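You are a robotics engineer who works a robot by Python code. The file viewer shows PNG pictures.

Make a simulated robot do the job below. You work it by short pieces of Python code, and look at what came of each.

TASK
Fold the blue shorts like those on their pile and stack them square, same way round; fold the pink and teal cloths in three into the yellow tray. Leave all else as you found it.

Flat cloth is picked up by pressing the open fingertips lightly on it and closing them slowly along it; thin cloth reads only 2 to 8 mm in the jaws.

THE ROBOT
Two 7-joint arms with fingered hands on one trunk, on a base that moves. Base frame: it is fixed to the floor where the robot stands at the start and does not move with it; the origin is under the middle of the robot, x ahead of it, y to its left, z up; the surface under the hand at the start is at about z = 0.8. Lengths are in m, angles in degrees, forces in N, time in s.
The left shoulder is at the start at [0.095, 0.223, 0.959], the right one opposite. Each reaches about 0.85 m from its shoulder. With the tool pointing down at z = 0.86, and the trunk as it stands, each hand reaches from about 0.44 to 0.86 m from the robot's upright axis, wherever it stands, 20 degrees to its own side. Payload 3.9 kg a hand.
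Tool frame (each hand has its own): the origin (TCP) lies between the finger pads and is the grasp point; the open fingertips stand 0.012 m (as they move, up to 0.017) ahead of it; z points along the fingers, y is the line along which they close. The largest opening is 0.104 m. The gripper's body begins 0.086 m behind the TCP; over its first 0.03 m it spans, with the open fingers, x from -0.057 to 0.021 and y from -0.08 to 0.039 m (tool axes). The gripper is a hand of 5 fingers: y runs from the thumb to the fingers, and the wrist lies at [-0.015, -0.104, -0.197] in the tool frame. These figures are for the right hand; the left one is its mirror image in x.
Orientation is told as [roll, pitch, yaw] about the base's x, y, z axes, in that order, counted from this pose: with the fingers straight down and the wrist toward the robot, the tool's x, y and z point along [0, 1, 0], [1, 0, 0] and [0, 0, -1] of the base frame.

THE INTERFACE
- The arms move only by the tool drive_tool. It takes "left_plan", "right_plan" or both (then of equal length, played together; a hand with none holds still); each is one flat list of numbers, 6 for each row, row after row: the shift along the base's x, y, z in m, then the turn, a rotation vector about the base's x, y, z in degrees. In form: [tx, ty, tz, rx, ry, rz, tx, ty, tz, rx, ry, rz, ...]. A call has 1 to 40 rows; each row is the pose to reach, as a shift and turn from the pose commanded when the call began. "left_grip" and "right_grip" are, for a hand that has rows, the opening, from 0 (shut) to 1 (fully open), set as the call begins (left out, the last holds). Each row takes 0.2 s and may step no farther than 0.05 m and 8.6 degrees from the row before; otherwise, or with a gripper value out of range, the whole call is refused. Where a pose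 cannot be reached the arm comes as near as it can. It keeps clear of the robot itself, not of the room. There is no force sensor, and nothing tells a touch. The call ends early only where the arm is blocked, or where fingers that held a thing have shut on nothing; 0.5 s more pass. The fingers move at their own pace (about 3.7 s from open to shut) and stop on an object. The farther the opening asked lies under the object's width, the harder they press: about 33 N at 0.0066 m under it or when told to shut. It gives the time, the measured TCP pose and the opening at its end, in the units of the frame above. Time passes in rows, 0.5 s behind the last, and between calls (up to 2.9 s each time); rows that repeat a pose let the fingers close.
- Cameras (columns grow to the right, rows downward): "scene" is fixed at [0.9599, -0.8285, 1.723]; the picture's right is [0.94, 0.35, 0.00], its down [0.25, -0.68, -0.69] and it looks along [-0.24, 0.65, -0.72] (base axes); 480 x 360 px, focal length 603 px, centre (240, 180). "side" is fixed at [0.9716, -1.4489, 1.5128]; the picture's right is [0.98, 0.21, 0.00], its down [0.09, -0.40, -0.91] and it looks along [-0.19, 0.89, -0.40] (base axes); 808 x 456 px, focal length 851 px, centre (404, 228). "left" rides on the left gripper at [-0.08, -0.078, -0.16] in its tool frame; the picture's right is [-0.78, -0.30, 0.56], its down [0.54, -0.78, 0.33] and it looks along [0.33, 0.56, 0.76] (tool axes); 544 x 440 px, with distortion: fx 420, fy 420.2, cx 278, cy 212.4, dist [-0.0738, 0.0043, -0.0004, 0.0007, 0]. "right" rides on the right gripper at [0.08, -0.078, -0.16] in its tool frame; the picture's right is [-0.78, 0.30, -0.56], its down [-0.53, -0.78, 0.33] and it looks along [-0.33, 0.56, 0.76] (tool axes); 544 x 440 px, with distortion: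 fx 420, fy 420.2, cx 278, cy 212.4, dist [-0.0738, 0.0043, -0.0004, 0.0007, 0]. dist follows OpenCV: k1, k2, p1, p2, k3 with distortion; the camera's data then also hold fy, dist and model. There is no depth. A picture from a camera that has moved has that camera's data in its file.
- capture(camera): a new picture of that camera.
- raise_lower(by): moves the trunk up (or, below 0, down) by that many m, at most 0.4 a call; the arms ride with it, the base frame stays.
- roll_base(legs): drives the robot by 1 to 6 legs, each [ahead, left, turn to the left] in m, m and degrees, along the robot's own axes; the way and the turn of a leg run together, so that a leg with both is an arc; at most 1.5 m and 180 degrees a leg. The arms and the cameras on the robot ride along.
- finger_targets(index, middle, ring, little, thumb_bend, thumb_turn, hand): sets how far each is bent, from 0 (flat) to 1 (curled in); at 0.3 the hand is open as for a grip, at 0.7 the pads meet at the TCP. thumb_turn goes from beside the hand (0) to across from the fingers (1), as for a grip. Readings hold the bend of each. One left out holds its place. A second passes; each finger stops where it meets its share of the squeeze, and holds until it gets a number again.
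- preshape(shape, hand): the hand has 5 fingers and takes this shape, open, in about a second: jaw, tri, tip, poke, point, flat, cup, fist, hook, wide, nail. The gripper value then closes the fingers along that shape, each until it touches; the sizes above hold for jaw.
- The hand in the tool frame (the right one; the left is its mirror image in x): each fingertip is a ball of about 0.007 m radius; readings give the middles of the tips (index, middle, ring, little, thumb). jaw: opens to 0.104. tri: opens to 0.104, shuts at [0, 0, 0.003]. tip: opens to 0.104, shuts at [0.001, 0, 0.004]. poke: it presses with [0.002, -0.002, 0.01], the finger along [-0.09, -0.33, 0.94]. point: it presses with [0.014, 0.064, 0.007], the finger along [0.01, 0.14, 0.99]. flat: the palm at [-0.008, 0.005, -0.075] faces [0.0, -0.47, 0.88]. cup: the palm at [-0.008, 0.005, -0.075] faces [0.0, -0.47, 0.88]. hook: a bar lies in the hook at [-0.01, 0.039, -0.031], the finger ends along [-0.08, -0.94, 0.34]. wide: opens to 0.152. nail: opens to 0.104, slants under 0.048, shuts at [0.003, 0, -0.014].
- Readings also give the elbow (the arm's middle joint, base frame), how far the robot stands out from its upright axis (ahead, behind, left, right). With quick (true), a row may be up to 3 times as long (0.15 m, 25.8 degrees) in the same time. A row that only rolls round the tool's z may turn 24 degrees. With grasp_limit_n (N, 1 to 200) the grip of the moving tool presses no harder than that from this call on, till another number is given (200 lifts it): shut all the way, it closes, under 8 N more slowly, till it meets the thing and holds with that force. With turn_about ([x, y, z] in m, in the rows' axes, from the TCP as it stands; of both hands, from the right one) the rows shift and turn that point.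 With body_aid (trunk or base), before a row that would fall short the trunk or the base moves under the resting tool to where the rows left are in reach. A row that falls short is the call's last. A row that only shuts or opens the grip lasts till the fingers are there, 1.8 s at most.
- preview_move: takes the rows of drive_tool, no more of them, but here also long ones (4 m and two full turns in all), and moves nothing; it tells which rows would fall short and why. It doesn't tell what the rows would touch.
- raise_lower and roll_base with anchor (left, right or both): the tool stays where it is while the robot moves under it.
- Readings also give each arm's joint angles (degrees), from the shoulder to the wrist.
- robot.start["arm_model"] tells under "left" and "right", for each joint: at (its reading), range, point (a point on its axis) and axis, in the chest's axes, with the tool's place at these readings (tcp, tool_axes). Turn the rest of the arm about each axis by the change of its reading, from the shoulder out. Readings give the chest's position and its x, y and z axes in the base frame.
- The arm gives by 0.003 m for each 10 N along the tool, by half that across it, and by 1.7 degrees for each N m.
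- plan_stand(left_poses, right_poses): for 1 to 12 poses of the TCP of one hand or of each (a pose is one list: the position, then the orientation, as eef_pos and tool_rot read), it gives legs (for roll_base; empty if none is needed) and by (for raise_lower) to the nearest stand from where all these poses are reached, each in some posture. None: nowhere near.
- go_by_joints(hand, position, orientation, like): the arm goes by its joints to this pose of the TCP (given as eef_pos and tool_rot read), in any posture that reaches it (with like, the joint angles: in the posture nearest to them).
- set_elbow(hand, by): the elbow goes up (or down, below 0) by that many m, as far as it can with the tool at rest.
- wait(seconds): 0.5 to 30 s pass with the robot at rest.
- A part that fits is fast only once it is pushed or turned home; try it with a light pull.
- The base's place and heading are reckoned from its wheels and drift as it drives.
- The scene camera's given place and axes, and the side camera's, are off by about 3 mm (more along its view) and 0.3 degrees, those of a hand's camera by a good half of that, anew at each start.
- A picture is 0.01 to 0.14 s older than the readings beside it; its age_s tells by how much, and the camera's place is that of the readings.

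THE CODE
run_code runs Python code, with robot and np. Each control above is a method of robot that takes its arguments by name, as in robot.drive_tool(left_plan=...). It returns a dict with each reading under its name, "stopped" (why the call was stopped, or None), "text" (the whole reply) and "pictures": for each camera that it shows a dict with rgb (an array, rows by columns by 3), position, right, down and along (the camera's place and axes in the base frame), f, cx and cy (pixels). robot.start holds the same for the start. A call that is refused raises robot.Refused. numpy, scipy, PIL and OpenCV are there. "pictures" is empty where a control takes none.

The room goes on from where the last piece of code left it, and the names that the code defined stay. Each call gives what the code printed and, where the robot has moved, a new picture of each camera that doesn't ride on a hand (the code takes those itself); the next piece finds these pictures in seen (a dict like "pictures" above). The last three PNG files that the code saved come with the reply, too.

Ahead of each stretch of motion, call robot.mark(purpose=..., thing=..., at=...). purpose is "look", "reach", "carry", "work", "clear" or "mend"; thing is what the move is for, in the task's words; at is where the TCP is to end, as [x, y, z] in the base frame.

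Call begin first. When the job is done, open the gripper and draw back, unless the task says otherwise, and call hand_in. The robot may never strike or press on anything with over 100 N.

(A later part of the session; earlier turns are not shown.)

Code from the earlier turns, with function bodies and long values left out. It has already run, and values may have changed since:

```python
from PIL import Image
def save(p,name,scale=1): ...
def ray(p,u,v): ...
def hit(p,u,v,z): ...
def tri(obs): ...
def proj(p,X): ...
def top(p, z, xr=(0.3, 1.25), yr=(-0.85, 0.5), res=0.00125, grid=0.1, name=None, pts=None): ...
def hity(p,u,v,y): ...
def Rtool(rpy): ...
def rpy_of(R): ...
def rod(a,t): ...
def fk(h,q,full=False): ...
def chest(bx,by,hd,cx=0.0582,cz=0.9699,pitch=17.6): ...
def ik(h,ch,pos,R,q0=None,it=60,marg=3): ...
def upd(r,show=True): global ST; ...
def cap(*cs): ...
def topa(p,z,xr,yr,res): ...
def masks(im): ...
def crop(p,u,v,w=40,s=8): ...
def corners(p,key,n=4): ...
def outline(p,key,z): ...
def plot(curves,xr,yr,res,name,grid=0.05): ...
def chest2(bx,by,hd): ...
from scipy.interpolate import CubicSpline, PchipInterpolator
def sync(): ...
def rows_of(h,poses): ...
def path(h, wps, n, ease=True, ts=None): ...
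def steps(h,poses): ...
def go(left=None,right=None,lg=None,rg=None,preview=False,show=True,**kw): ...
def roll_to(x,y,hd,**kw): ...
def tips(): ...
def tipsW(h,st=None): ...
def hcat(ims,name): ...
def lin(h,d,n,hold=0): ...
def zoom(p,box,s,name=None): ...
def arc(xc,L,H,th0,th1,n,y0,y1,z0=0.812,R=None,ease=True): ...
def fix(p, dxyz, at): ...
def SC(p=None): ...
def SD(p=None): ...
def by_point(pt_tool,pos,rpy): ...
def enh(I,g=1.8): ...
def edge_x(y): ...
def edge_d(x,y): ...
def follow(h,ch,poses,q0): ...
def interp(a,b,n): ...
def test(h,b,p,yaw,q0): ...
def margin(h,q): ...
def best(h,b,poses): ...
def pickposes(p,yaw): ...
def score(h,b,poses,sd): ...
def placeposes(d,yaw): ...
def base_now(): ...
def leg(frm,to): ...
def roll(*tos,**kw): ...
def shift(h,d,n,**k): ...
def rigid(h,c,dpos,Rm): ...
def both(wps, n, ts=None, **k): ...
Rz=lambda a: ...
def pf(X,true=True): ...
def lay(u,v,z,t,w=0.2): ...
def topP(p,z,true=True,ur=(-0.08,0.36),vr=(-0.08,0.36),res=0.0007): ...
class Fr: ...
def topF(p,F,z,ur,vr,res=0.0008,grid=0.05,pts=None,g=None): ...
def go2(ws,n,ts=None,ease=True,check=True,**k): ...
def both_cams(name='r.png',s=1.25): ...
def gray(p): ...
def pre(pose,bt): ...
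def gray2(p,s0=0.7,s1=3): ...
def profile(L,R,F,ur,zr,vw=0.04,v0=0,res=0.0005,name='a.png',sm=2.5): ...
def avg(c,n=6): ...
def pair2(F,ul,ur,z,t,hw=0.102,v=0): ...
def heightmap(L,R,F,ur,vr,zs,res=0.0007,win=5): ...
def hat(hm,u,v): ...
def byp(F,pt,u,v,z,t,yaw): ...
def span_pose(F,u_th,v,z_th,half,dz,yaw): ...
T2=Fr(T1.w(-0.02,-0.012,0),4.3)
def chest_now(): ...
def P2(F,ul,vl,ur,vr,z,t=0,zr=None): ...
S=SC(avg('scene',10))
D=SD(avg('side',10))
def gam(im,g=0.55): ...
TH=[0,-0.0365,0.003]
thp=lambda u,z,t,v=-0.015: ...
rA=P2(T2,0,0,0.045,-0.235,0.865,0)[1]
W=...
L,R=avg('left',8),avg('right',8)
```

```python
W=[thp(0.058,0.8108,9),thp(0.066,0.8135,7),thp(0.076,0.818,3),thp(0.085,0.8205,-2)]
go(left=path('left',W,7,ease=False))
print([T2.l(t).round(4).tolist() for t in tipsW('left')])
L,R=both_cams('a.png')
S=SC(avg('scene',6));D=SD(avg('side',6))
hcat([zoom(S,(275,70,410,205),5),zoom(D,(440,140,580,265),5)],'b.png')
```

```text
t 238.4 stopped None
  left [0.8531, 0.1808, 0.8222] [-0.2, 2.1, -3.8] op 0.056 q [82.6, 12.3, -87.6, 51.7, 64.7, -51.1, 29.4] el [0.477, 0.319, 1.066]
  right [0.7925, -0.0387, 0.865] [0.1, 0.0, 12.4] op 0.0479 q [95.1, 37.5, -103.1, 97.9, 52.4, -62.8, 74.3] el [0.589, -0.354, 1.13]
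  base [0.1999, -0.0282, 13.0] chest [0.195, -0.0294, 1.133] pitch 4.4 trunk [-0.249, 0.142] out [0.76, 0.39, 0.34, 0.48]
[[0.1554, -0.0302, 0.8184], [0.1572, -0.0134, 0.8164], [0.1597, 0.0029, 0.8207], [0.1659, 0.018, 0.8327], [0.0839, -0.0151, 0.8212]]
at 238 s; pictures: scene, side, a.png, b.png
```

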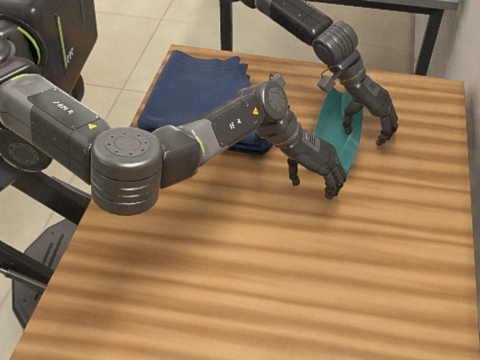

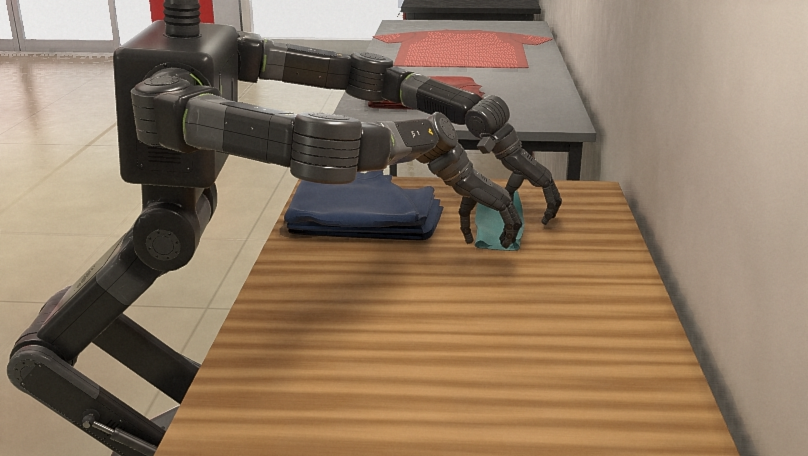

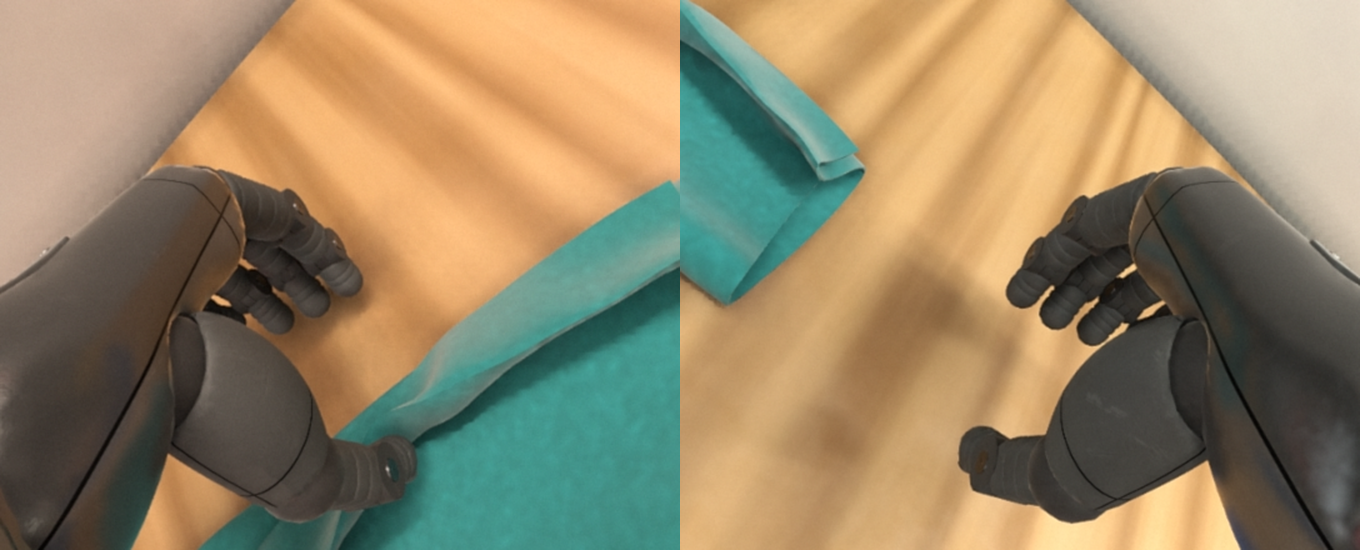

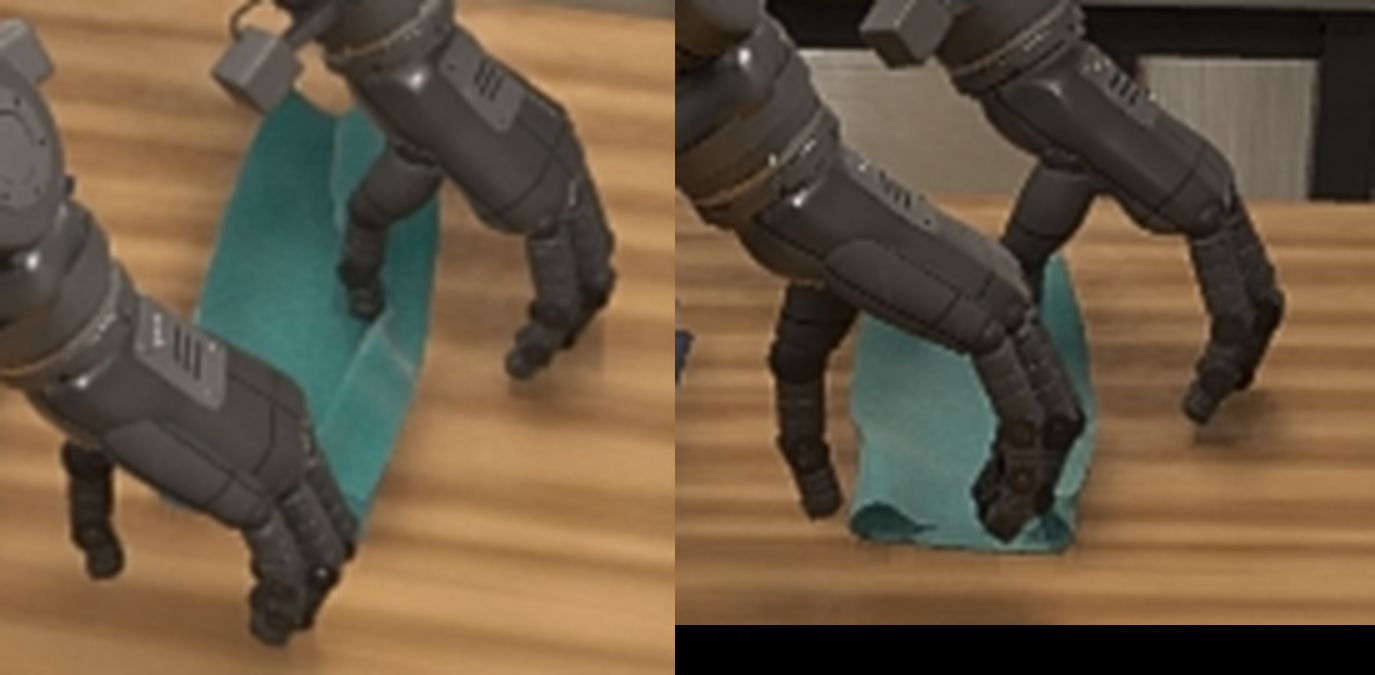

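```python
L,R=avg('left',8),avg('right',8)
hcat([gam(zoom(R,(0,0,170,190),4),0.7),gam(zoom(L,(180,200,440,440),3),0.7)],'a.png')
hcat([topF(p,T2,0.815,(0.0,0.2),(-0.2,0.15),res=0.0005,grid=0.02) for p in (L,R)],'c.png')
S=SC(avg('scene',10));D=SD(avg('side',10))
hcat([gam(zoom(S,(325,90,385,180),9),0.7),gam(zoom(D,(480,180,540,260),10),0.7)],'b.png')
```

```text
at 238 s; pictures: a.png, c.png, b.png
```

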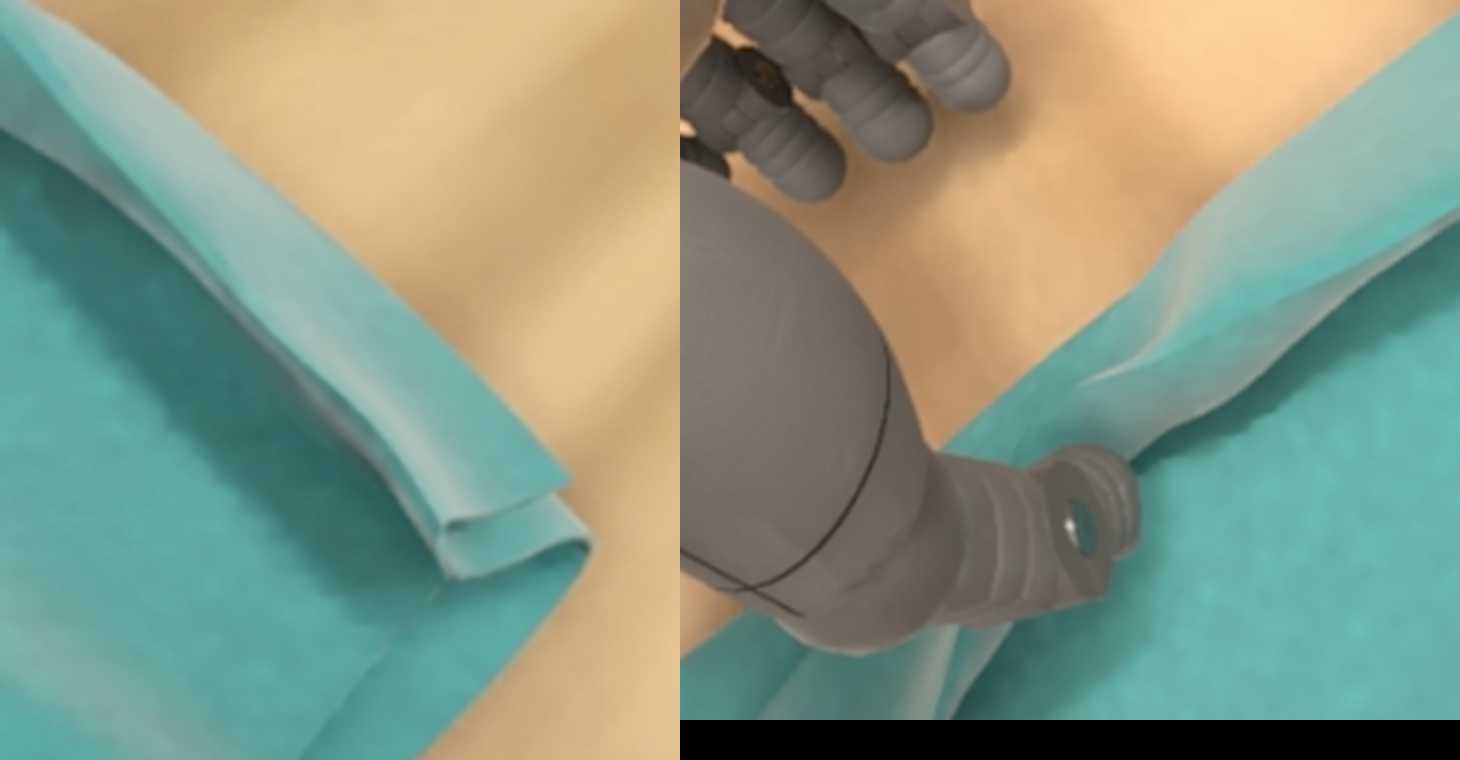

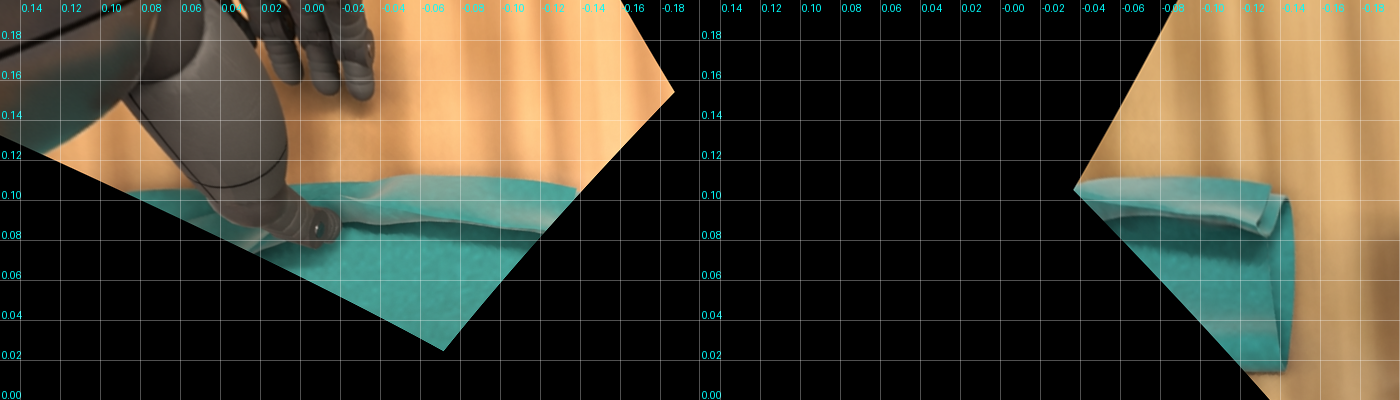

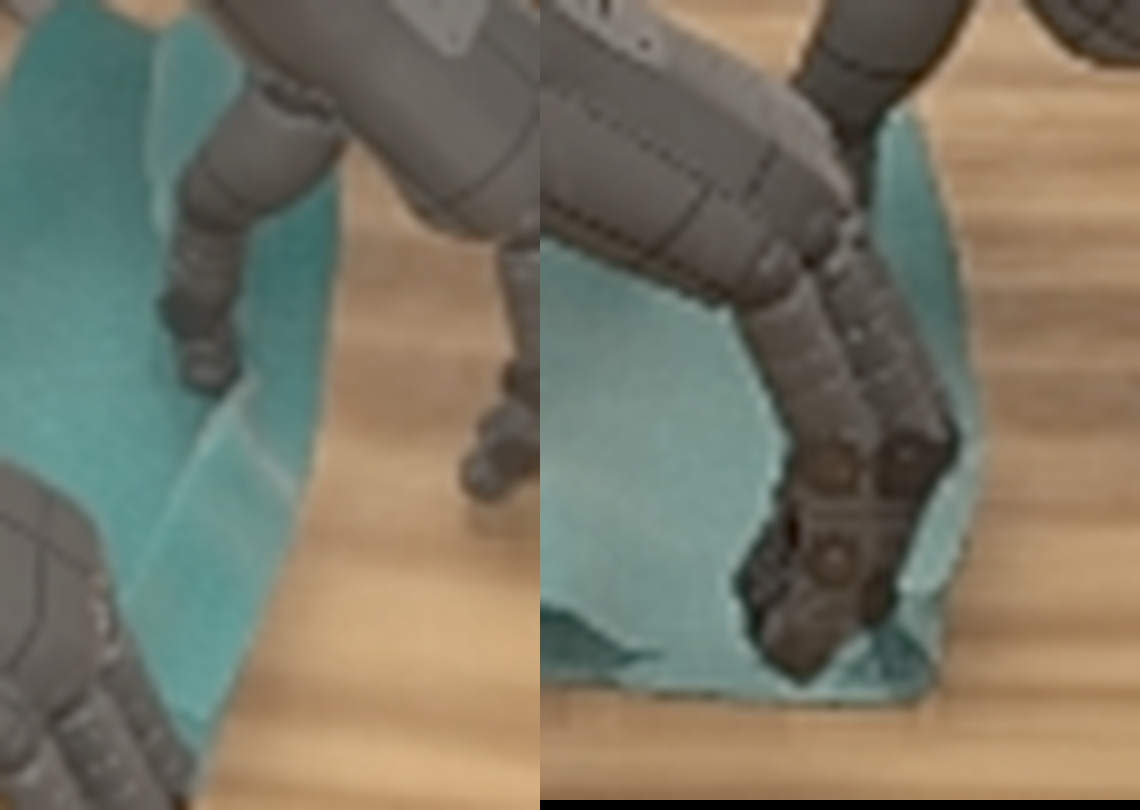

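```python
n=9; pl=[]
for i in range(1,n+1):
    t=0.2*i; half=max(0.0170,0.0365-0.014*(t+0.15)); s=min(1,i/5); s=s*s*(3-2*s)
    zt=0.8205+(0.8145-0.8205)*min(1,i/7); 
    pit=np.degrees(np.arcsin(((0.8165+(0.8098-0.8165)*min(1,i/6))+0.001-zt)/(2*half)))
    pl.append(byp(T2,[0,-half,0.003],0.085+0.001*s,-0.015-0.045*s,zt,pit,-8))
go(left=pl,preview=True)
go(left=pl,lg=0.18)
print([T2.l(t).round(4).tolist() for t in tipsW('left')])
L,R=avg('left',6),avg('right',6)
hcat([gam(zoom(R,(0,0,190,190),4),0.7),gam(zoom(L,(200,160,500,420),3),0.7)],'a.png')
S=SC(avg('scene',8));D=SD(avg('side',8))
hcat([gam(zoom(S,(325,90,385,180),9),0.7),gam(zoom(D,(480,180,540,260),10),0.7)],'b.png')
```

```text
{'left': (np.float64(0.0132), np.float64(1.4))}
every row is in reach
left fingertips at the last pose, as now bent (base frame): [[0.872, 0.13, 0.809], [0.873, 0.147, 0.808], [0.874, 0.164, 0.811], [0.879, 0.178, 0.823], [0.801, 0.14, 0.816]]
t 240.7 stopped None
  left [0.8384, 0.1376, 0.8152] [-0.6, 6.4, -3.8] op 0.0101 q [82.3, 7.7, -87.3, 50.8, 64.8, -56.0, 32.1] el [0.486, 0.294, 1.063]
  right [0.7926, -0.0389, 0.865] [0.1, 0.0, 12.4] op 0.0479 q [95.1, 37.5, -103.1, 97.9, 52.4, -62.8, 74.3] el [0.589, -0.354, 1.13]
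  base [0.1999, -0.0282, 13.0] chest [0.195, -0.0297, 1.133] pitch 4.4 trunk [-0.249, 0.142] out [0.72, 0.39, 0.32, 0.48]
[[0.1119, -0.0692, 0.8116], [0.1132, -0.0525, 0.8113], [0.1135, -0.0362, 0.8135], [0.1181, -0.0213, 0.8258], [0.0923, -0.0599, 0.8142]]
at 241 s; pictures: scene, side, a.png, b.png
```

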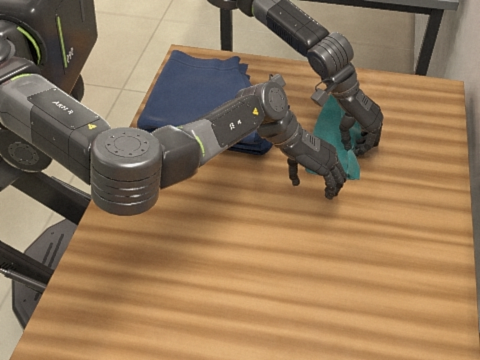

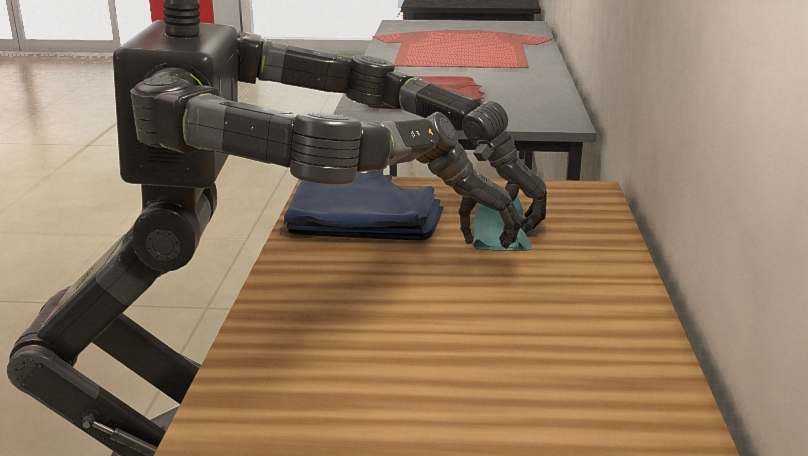

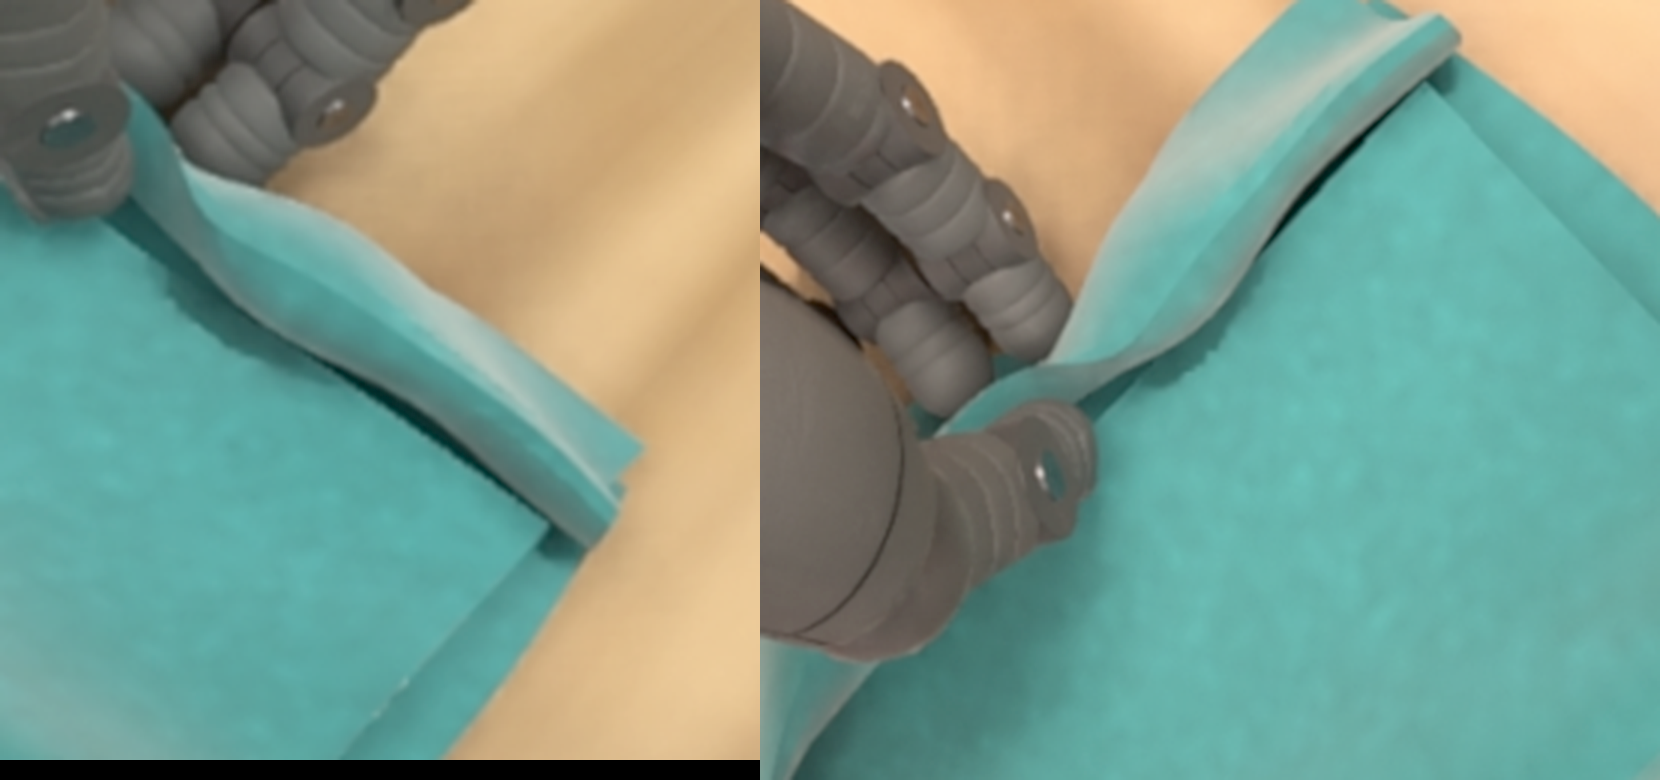

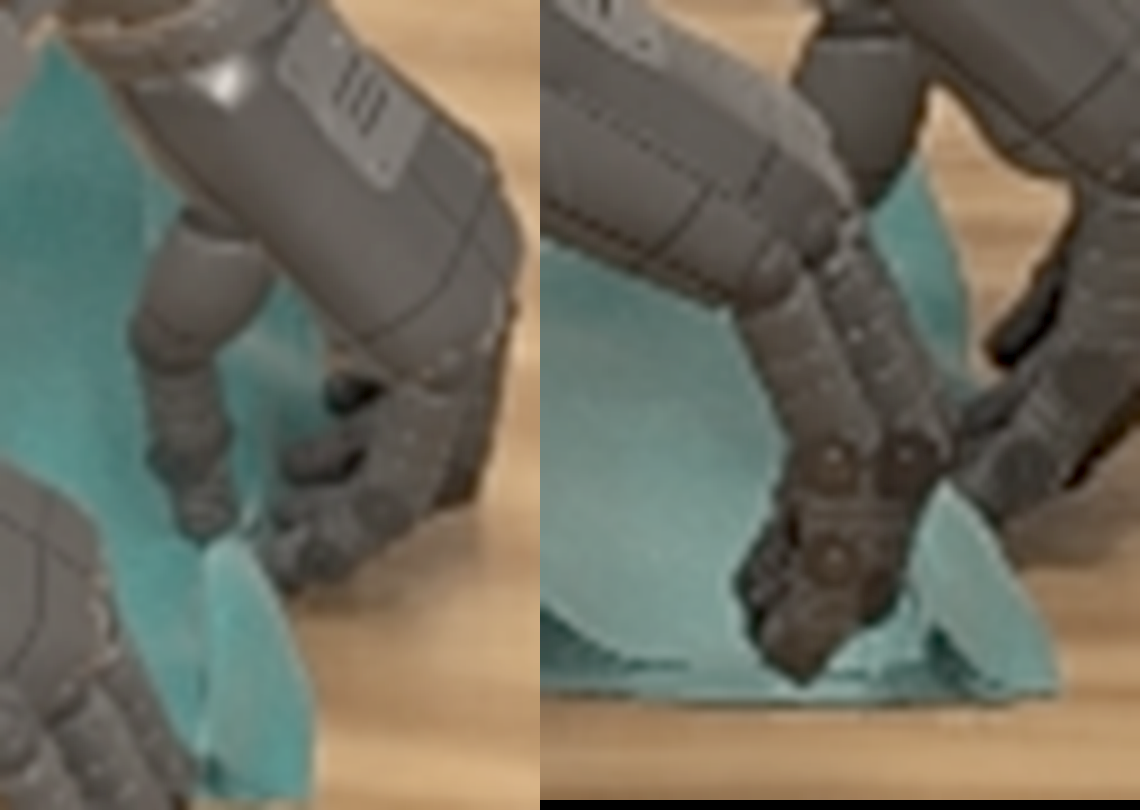

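```python
def tealmask(p):
    a=p['rgb'].astype(float); return ((a[...,1]-a[...,0])>2)
def curveL(pts,box,s,off=0): return [(box[0]+(x-off)/s,box[1]+y/s) for x,y in pts]
cl=curveL([(1052,358),(1075,310),(1100,245),(1140,175),(1190,97),(1250,40),(1295,0)],(200,160),3,760)
cr=curveL([(180,152),(205,172),(260,190),(330,215),(400,262),(440,295),(540,368),(643,445)],(0,0),4)
from scipy.interpolate import interp1d
crd=np.array([interp1d(np.arange(len(cr)),np.array(cr)[:,k])(np.linspace(0,len(cr)-1,200)) for k in (0,1)]).T
for a in cl:
    best=min(((tri([(L,*a),(R,*b)])) for b in crd),key=lambda x:x[1][0])
    print(T2.l(best[0]).round(4),best[1])
print(T2.l(L['position']),T2.l(R['position']))
hcat([gam(zoom(L,(230,220,350,330),7),0.6),gam(zoom(R,(0,0,110,100),7),0.6)],'a.png')
```

```text
[ 0.1032 -0.0709  0.8191] [0.0, 0.0]
[ 0.1073 -0.0775  0.8178] [0.0001, 0.0001]
[ 0.1135 -0.0858  0.8165] [0.0001, 0.0001]
[ 0.123  -0.095   0.8068] [0.0, 0.0]
[ 0.1352 -0.1069  0.7926] [0.0001, 0.0001]
[ 0.1346 -0.1209  0.7954] [0.0, 0.0]
[ 0.1329 -0.1306  0.7988] [0.0001, 0.0001]
[ 0.0347 -0.1313  0.9832] [-0.0428 -0.1665  1.0255]
at 241 s; pictures: a.png
```

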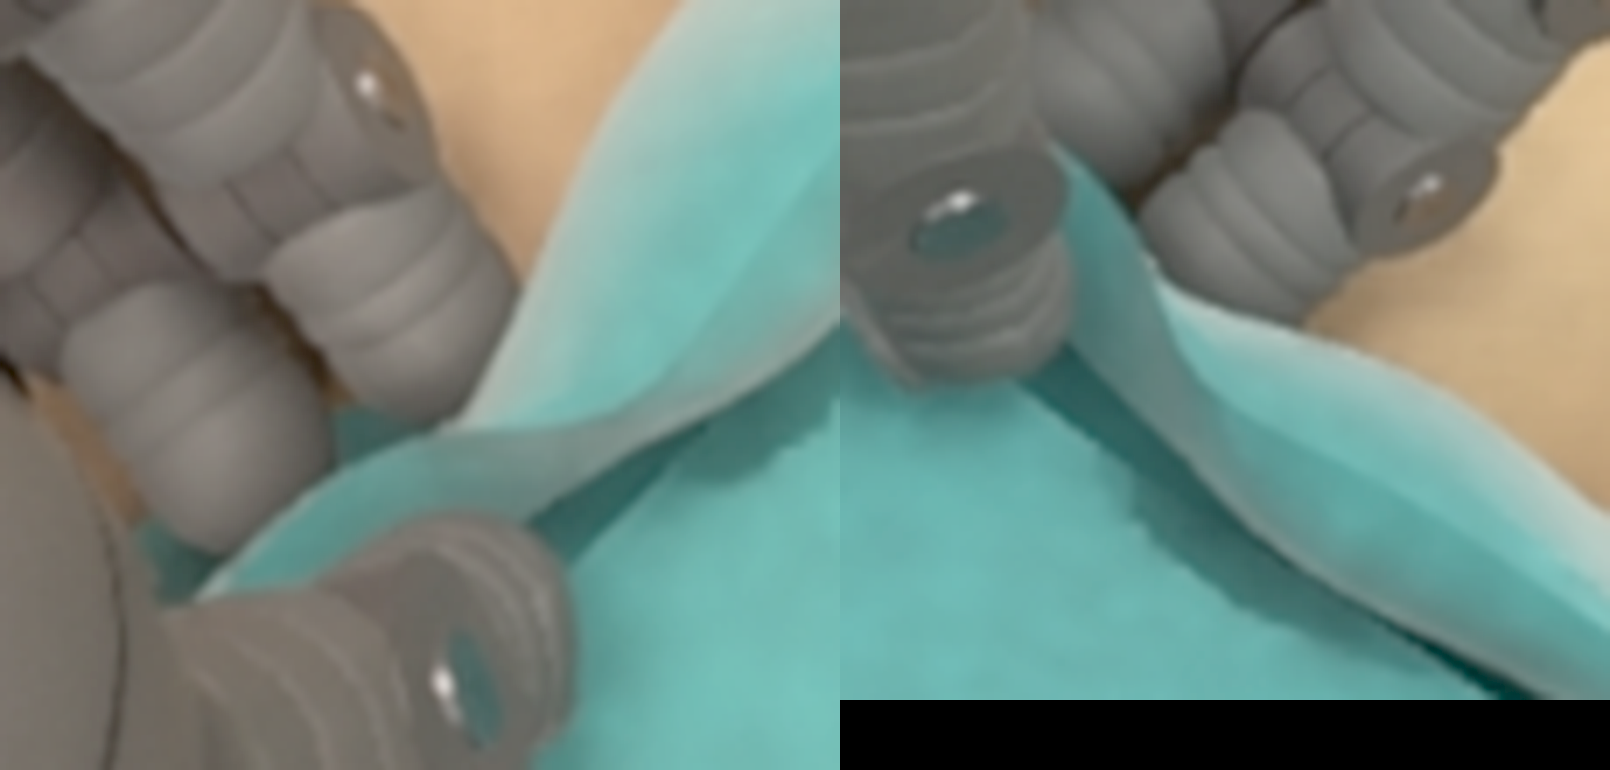

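```python
def fpath(keys,n,half0,half1,pit,yaw=-8,lag=0.15):
    keys=np.array(keys); s=np.r_[0,np.cumsum(np.linalg.norm(np.diff(keys,axis=0),axis=1))]; f=PchipInterpolator(s/s[-1],keys)
    out=[]
    for i in range(1,n+1):
        d=0.014*(0.2*i+lag); half=min(half1,half0+d) if half1>half0 else max(half1,half0-d)
        u,v,z=f(i/n); out.append(byp(T2,[0.002,half,0.0042],u,v,z,pit,yaw))
    return out
pl=fpath([(0.1125,-0.061,0.8115),(0.104,-0.061,0.8155),(0.094,-0.061,0.821),(0.08,-0.061,0.8235),(0.068,-0.061,0.822)],6,0.011,0.026,-6)
go(left=pl,lg=0.36)
print([T2.l(t).round(4).tolist() for t in tipsW('left')])
L,R=both_cams('a.png')
S=SC(avg('scene',8));D=SD(avg('side',8))
hcat([gam(zoom(S,(305,80,385,185),7),0.7),gam(zoom(D,(465,180,540,260),9),0.7)],'b.png')
```

```text
t 242.5 stopped None
  left [0.7771, 0.1361, 0.829] [-0.9, 5.7, -3.8] op 0.0378 q [83.4, 19.0, -90.0, 75.6, 58.9, -60.4, 47.3] el [0.461, 0.353, 1.072]
  right [0.7925, -0.0387, 0.8651] [0.1, -0.1, 12.4] op 0.0479 q [95.0, 37.4, -103.1, 97.7, 52.3, -62.7, 74.3] el [0.589, -0.354, 1.13]
  base [0.1999, -0.0282, 13.0] chest [0.1944, -0.0295, 1.1337] pitch 4.4 trunk [-0.249, 0.142] out [0.67, 0.39, 0.38, 0.48]
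[[0.0655, -0.0681, 0.823], [0.069, -0.0511, 0.8228], [0.0727, -0.0361, 0.8254], [0.0768, -0.0203, 0.8372], [0.0159, -0.0556, 0.8292]]
at 242 s; pictures: scene, side, a.png, b.png
```

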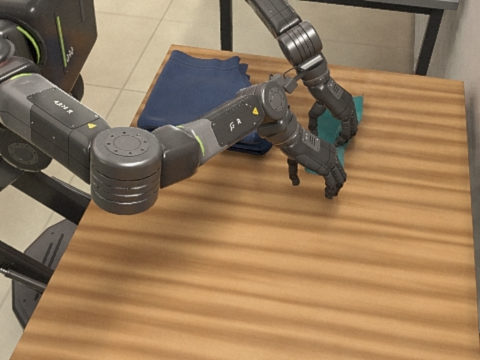

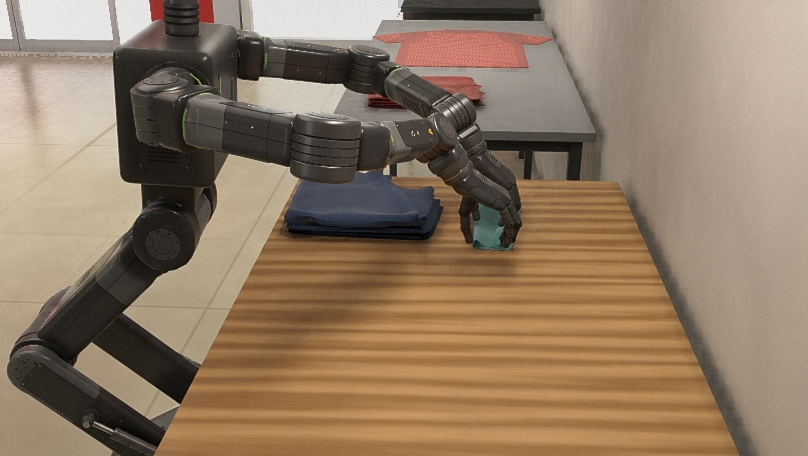

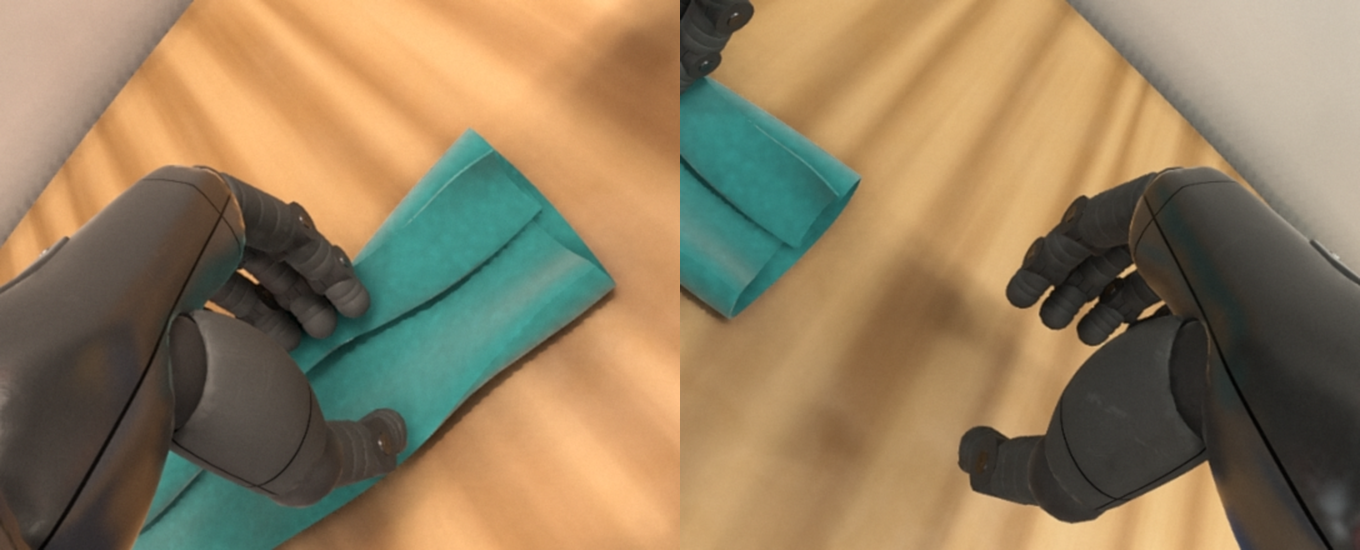

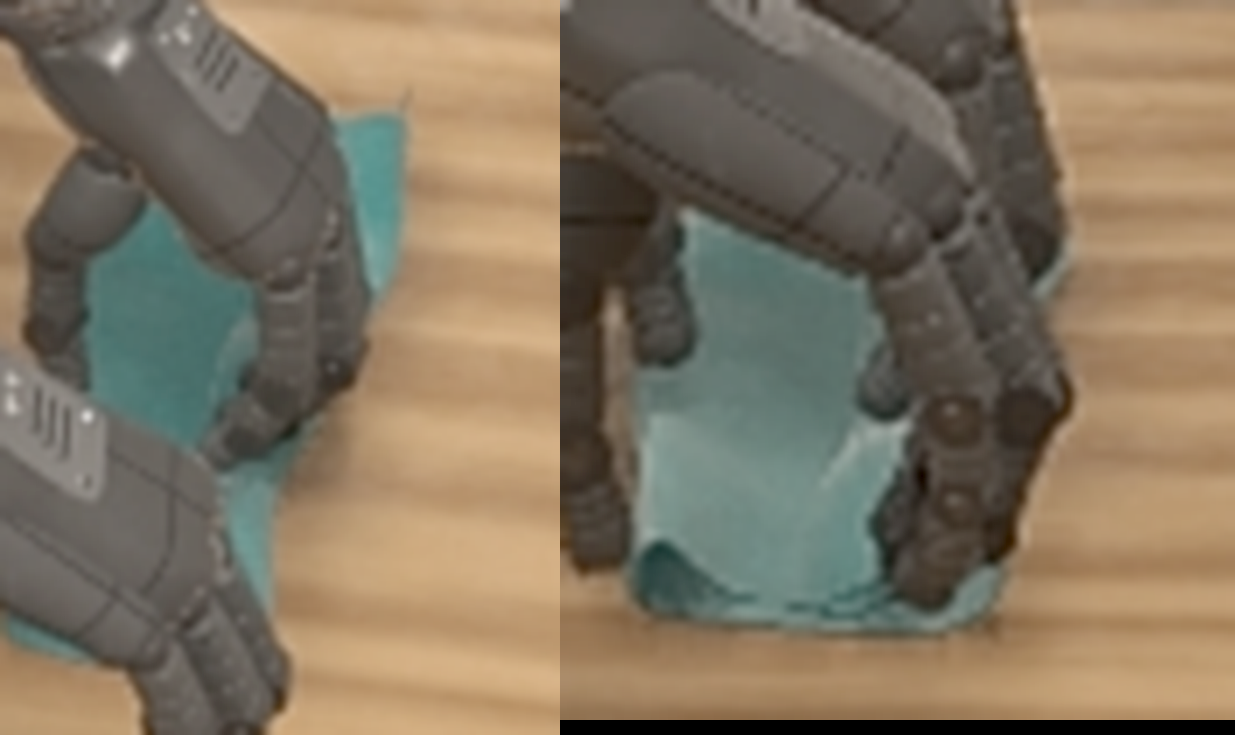

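```python
L,R=avg('left',8),avg('right',8)
hcat([topF(p,T2,0.81,(-0.02,0.15),(-0.2,0.12),res=0.0004,grid=0.02) for p in (L,R)],'c.png')
hcat([gam(zoom(R,(0,50,160,270),4),0.7),gam(zoom(L,(260,90,500,310),4),0.7)],'a.png')
profile(L,R,T2,(-0.01,0.14),(0.79,0.85),vw=0.014,v0=-0.108,name='b.png',res=0.0003,sm=4)
```

```text
at 242 s; pictures: c.png, a.png, b.png
```

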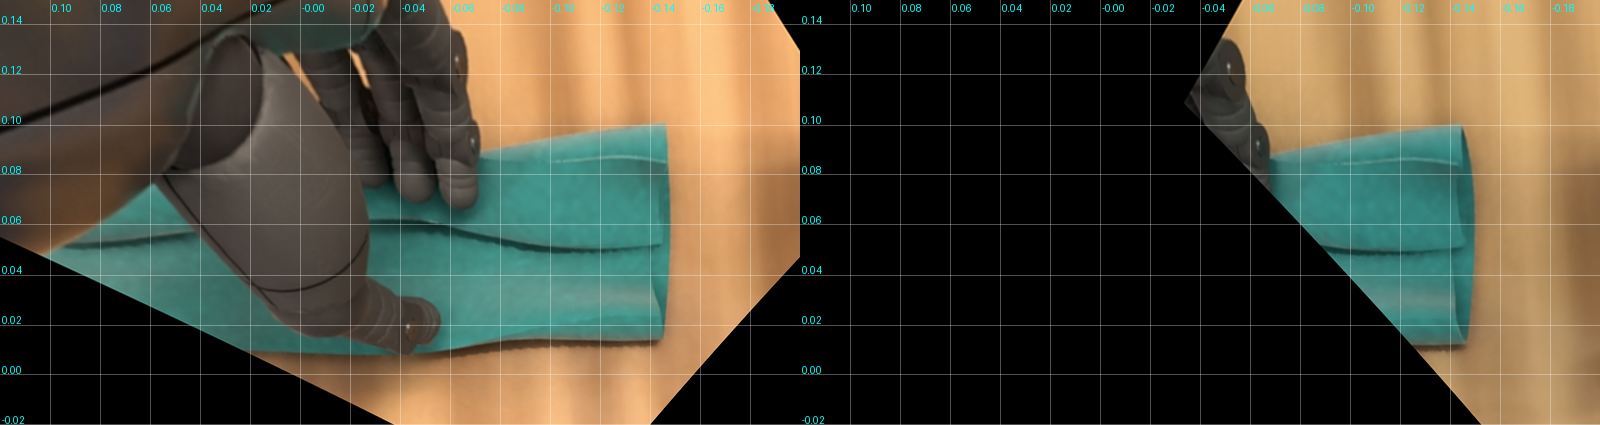

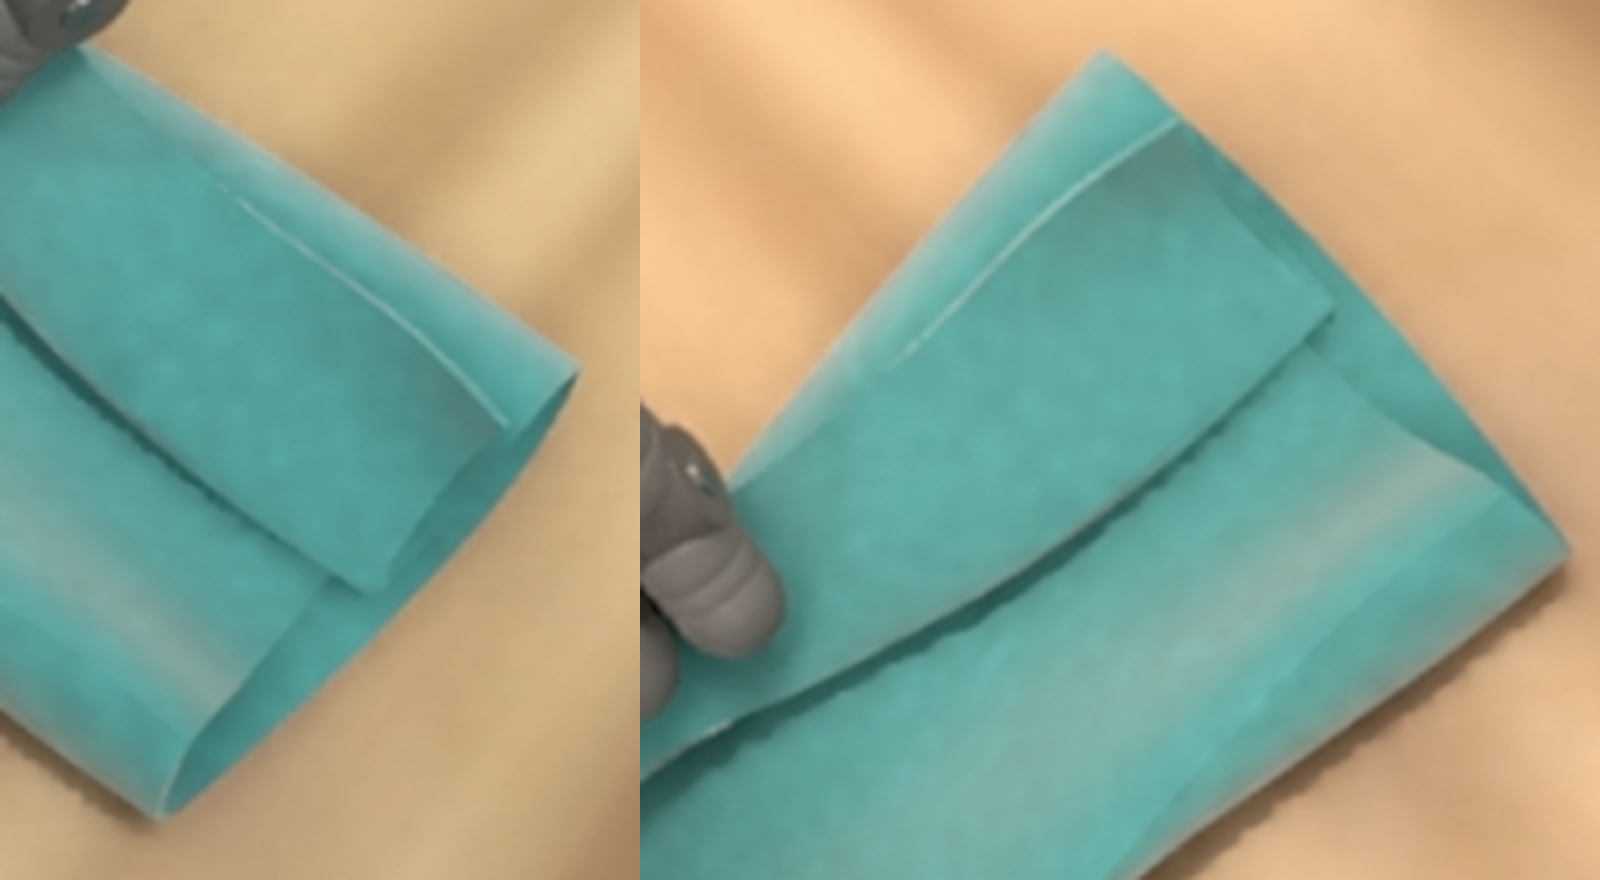

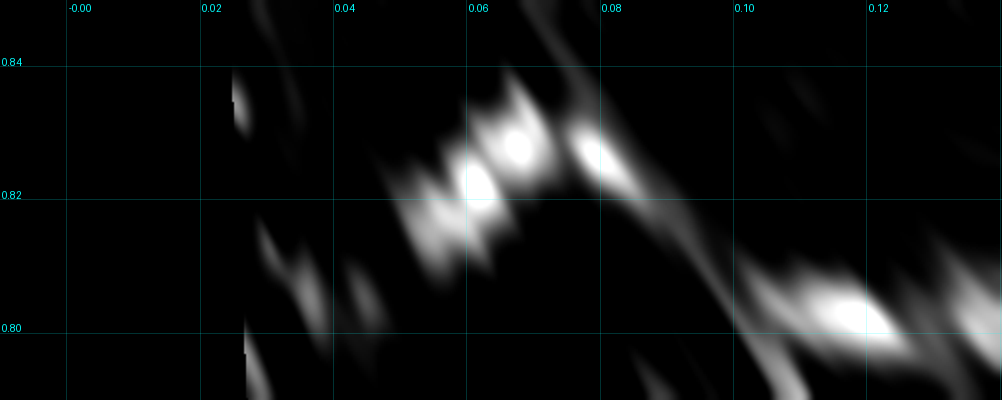

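```python
for nm,a,b in [('flap corner',(394.5,120),(127,157)),('far loop',(375.8,102.5),(144.3,143)),('nose',(433,167),(93.8,198)),('near apex',(492.5,227.5),(40.5,254.5))]:
    X,e=tri([(L,*a),(R,*b)]); print(nm,T2.l(X).round(4),e)
S=SC(avg('scene',10));D=SD(avg('side',10))
hcat([gam(zoom(S,(295,130,365,200),9),0.7),gam(zoom(D,(465,215,535,260),12),0.7)],'b.png')
```

```text
flap corner [ 0.0754 -0.1448  0.8257] [0.0002, 0.0002]
far loop [ 0.0948 -0.1452  0.8174] [0.0005, 0.0005]
nose [ 0.0563 -0.1449  0.8015] [0.0001, 0.0001]
near apex [ 0.0157 -0.1453  0.8034] [0.0007, 0.0007]
at 242 s; pictures: b.png
```

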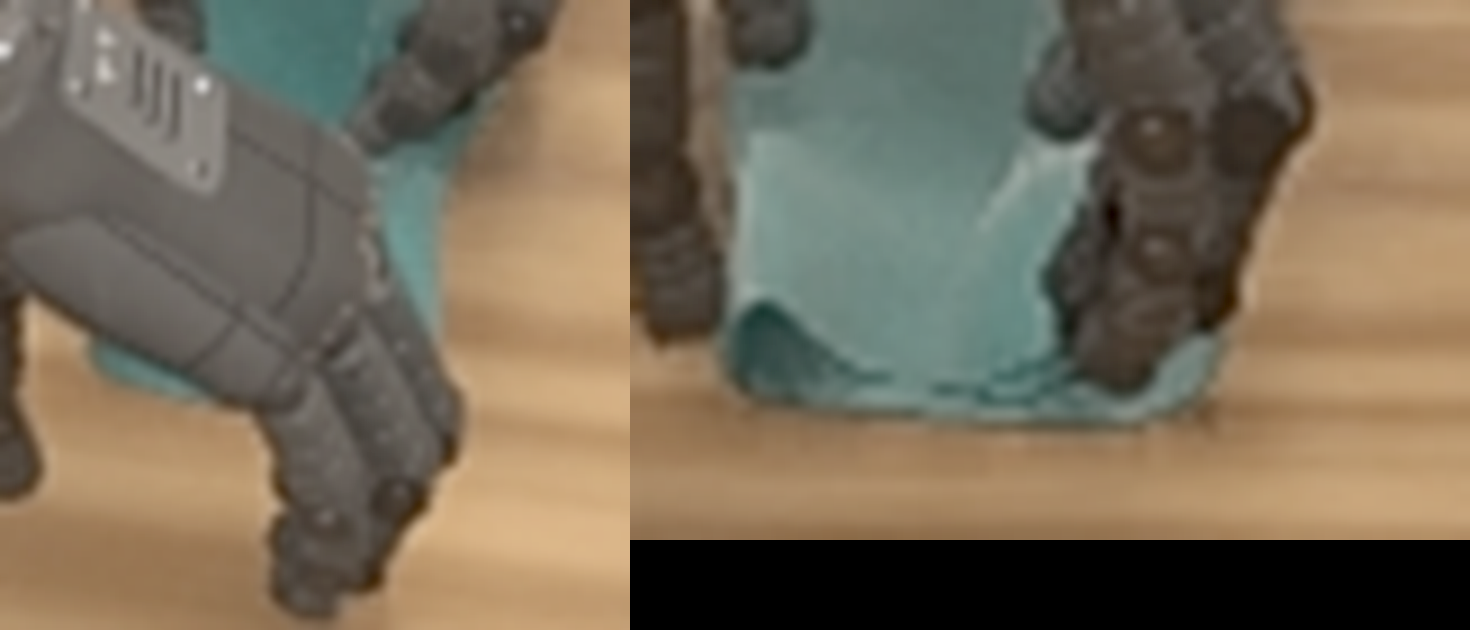

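```python
TH=[0,-0.031,0.003]
thp=lambda u,v,z,t=4: byp(T2,TH,u,v,z,t,-8)
rB=P2(T2,0,0,0.04,-0.35,0.865,0)[1]
robot.mark(purpose='mend',thing='teal cloth',at=[float(x) for x in thp(0.05,-0.125,0.816)[0]])
W=[(thp(0.04,-0.075,0.847,-1),P2(T2,0,0,0.043,-0.275,0.865,0)[1]),(thp(0.085,-0.125,0.846),P2(T2,0,0,0.04,-0.338,0.865,0)[1]),(thp(0.094,-0.137,0.832),rB),(thp(0.087,-0.137,0.8245),rB),(thp(0.07,-0.135,0.825),rB),(thp(0.057,-0.13,0.822),rB),(thp(0.05,-0.125,0.817),rB)]
go2(W,16,ts=[0.17,0.38,0.52,0.63,0.77,0.9,1],ease=False,lg=0.45)
print([T2.l(t).round(4).tolist() for t in tipsW('left')])
L,R=both_cams('a.png')
S=SC(avg('scene',8));D=SD(avg('side',8))
hcat([gam(zoom(S,(295,80,385,195),7),0.7),gam(zoom(D,(460,180,540,260),9),0.7)],'b.png')
```

```text
t 246.1 stopped None
  left [0.8199, 0.0686, 0.8219] [0.5, -4.0, -3.8] op 0.0469 q [81.9, 8.2, -92.6, 67.8, 46.1, -54.6, 56.8] el [0.484, 0.296, 1.062]
  right [0.7959, -0.154, 0.8646] [0.1, 0.0, 12.4] op 0.0479 q [95.6, 55.1, -104.3, 103.7, 53.9, -55.9, 63.7] el [0.539, -0.441, 1.132]
  base [0.1999, -0.0282, 13.0] chest [0.1942, -0.0305, 1.1346] pitch 4.3 trunk [-0.249, 0.142] out [0.69, 0.39, 0.32, 0.56]
[[0.1088, -0.1396, 0.8198], [0.1129, -0.1223, 0.8203], [0.113, -0.1068, 0.8232], [0.1174, -0.0917, 0.8365], [0.0493, -0.1244, 0.8162]]
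at 246 s; pictures: scene, side, a.png, b.png
```

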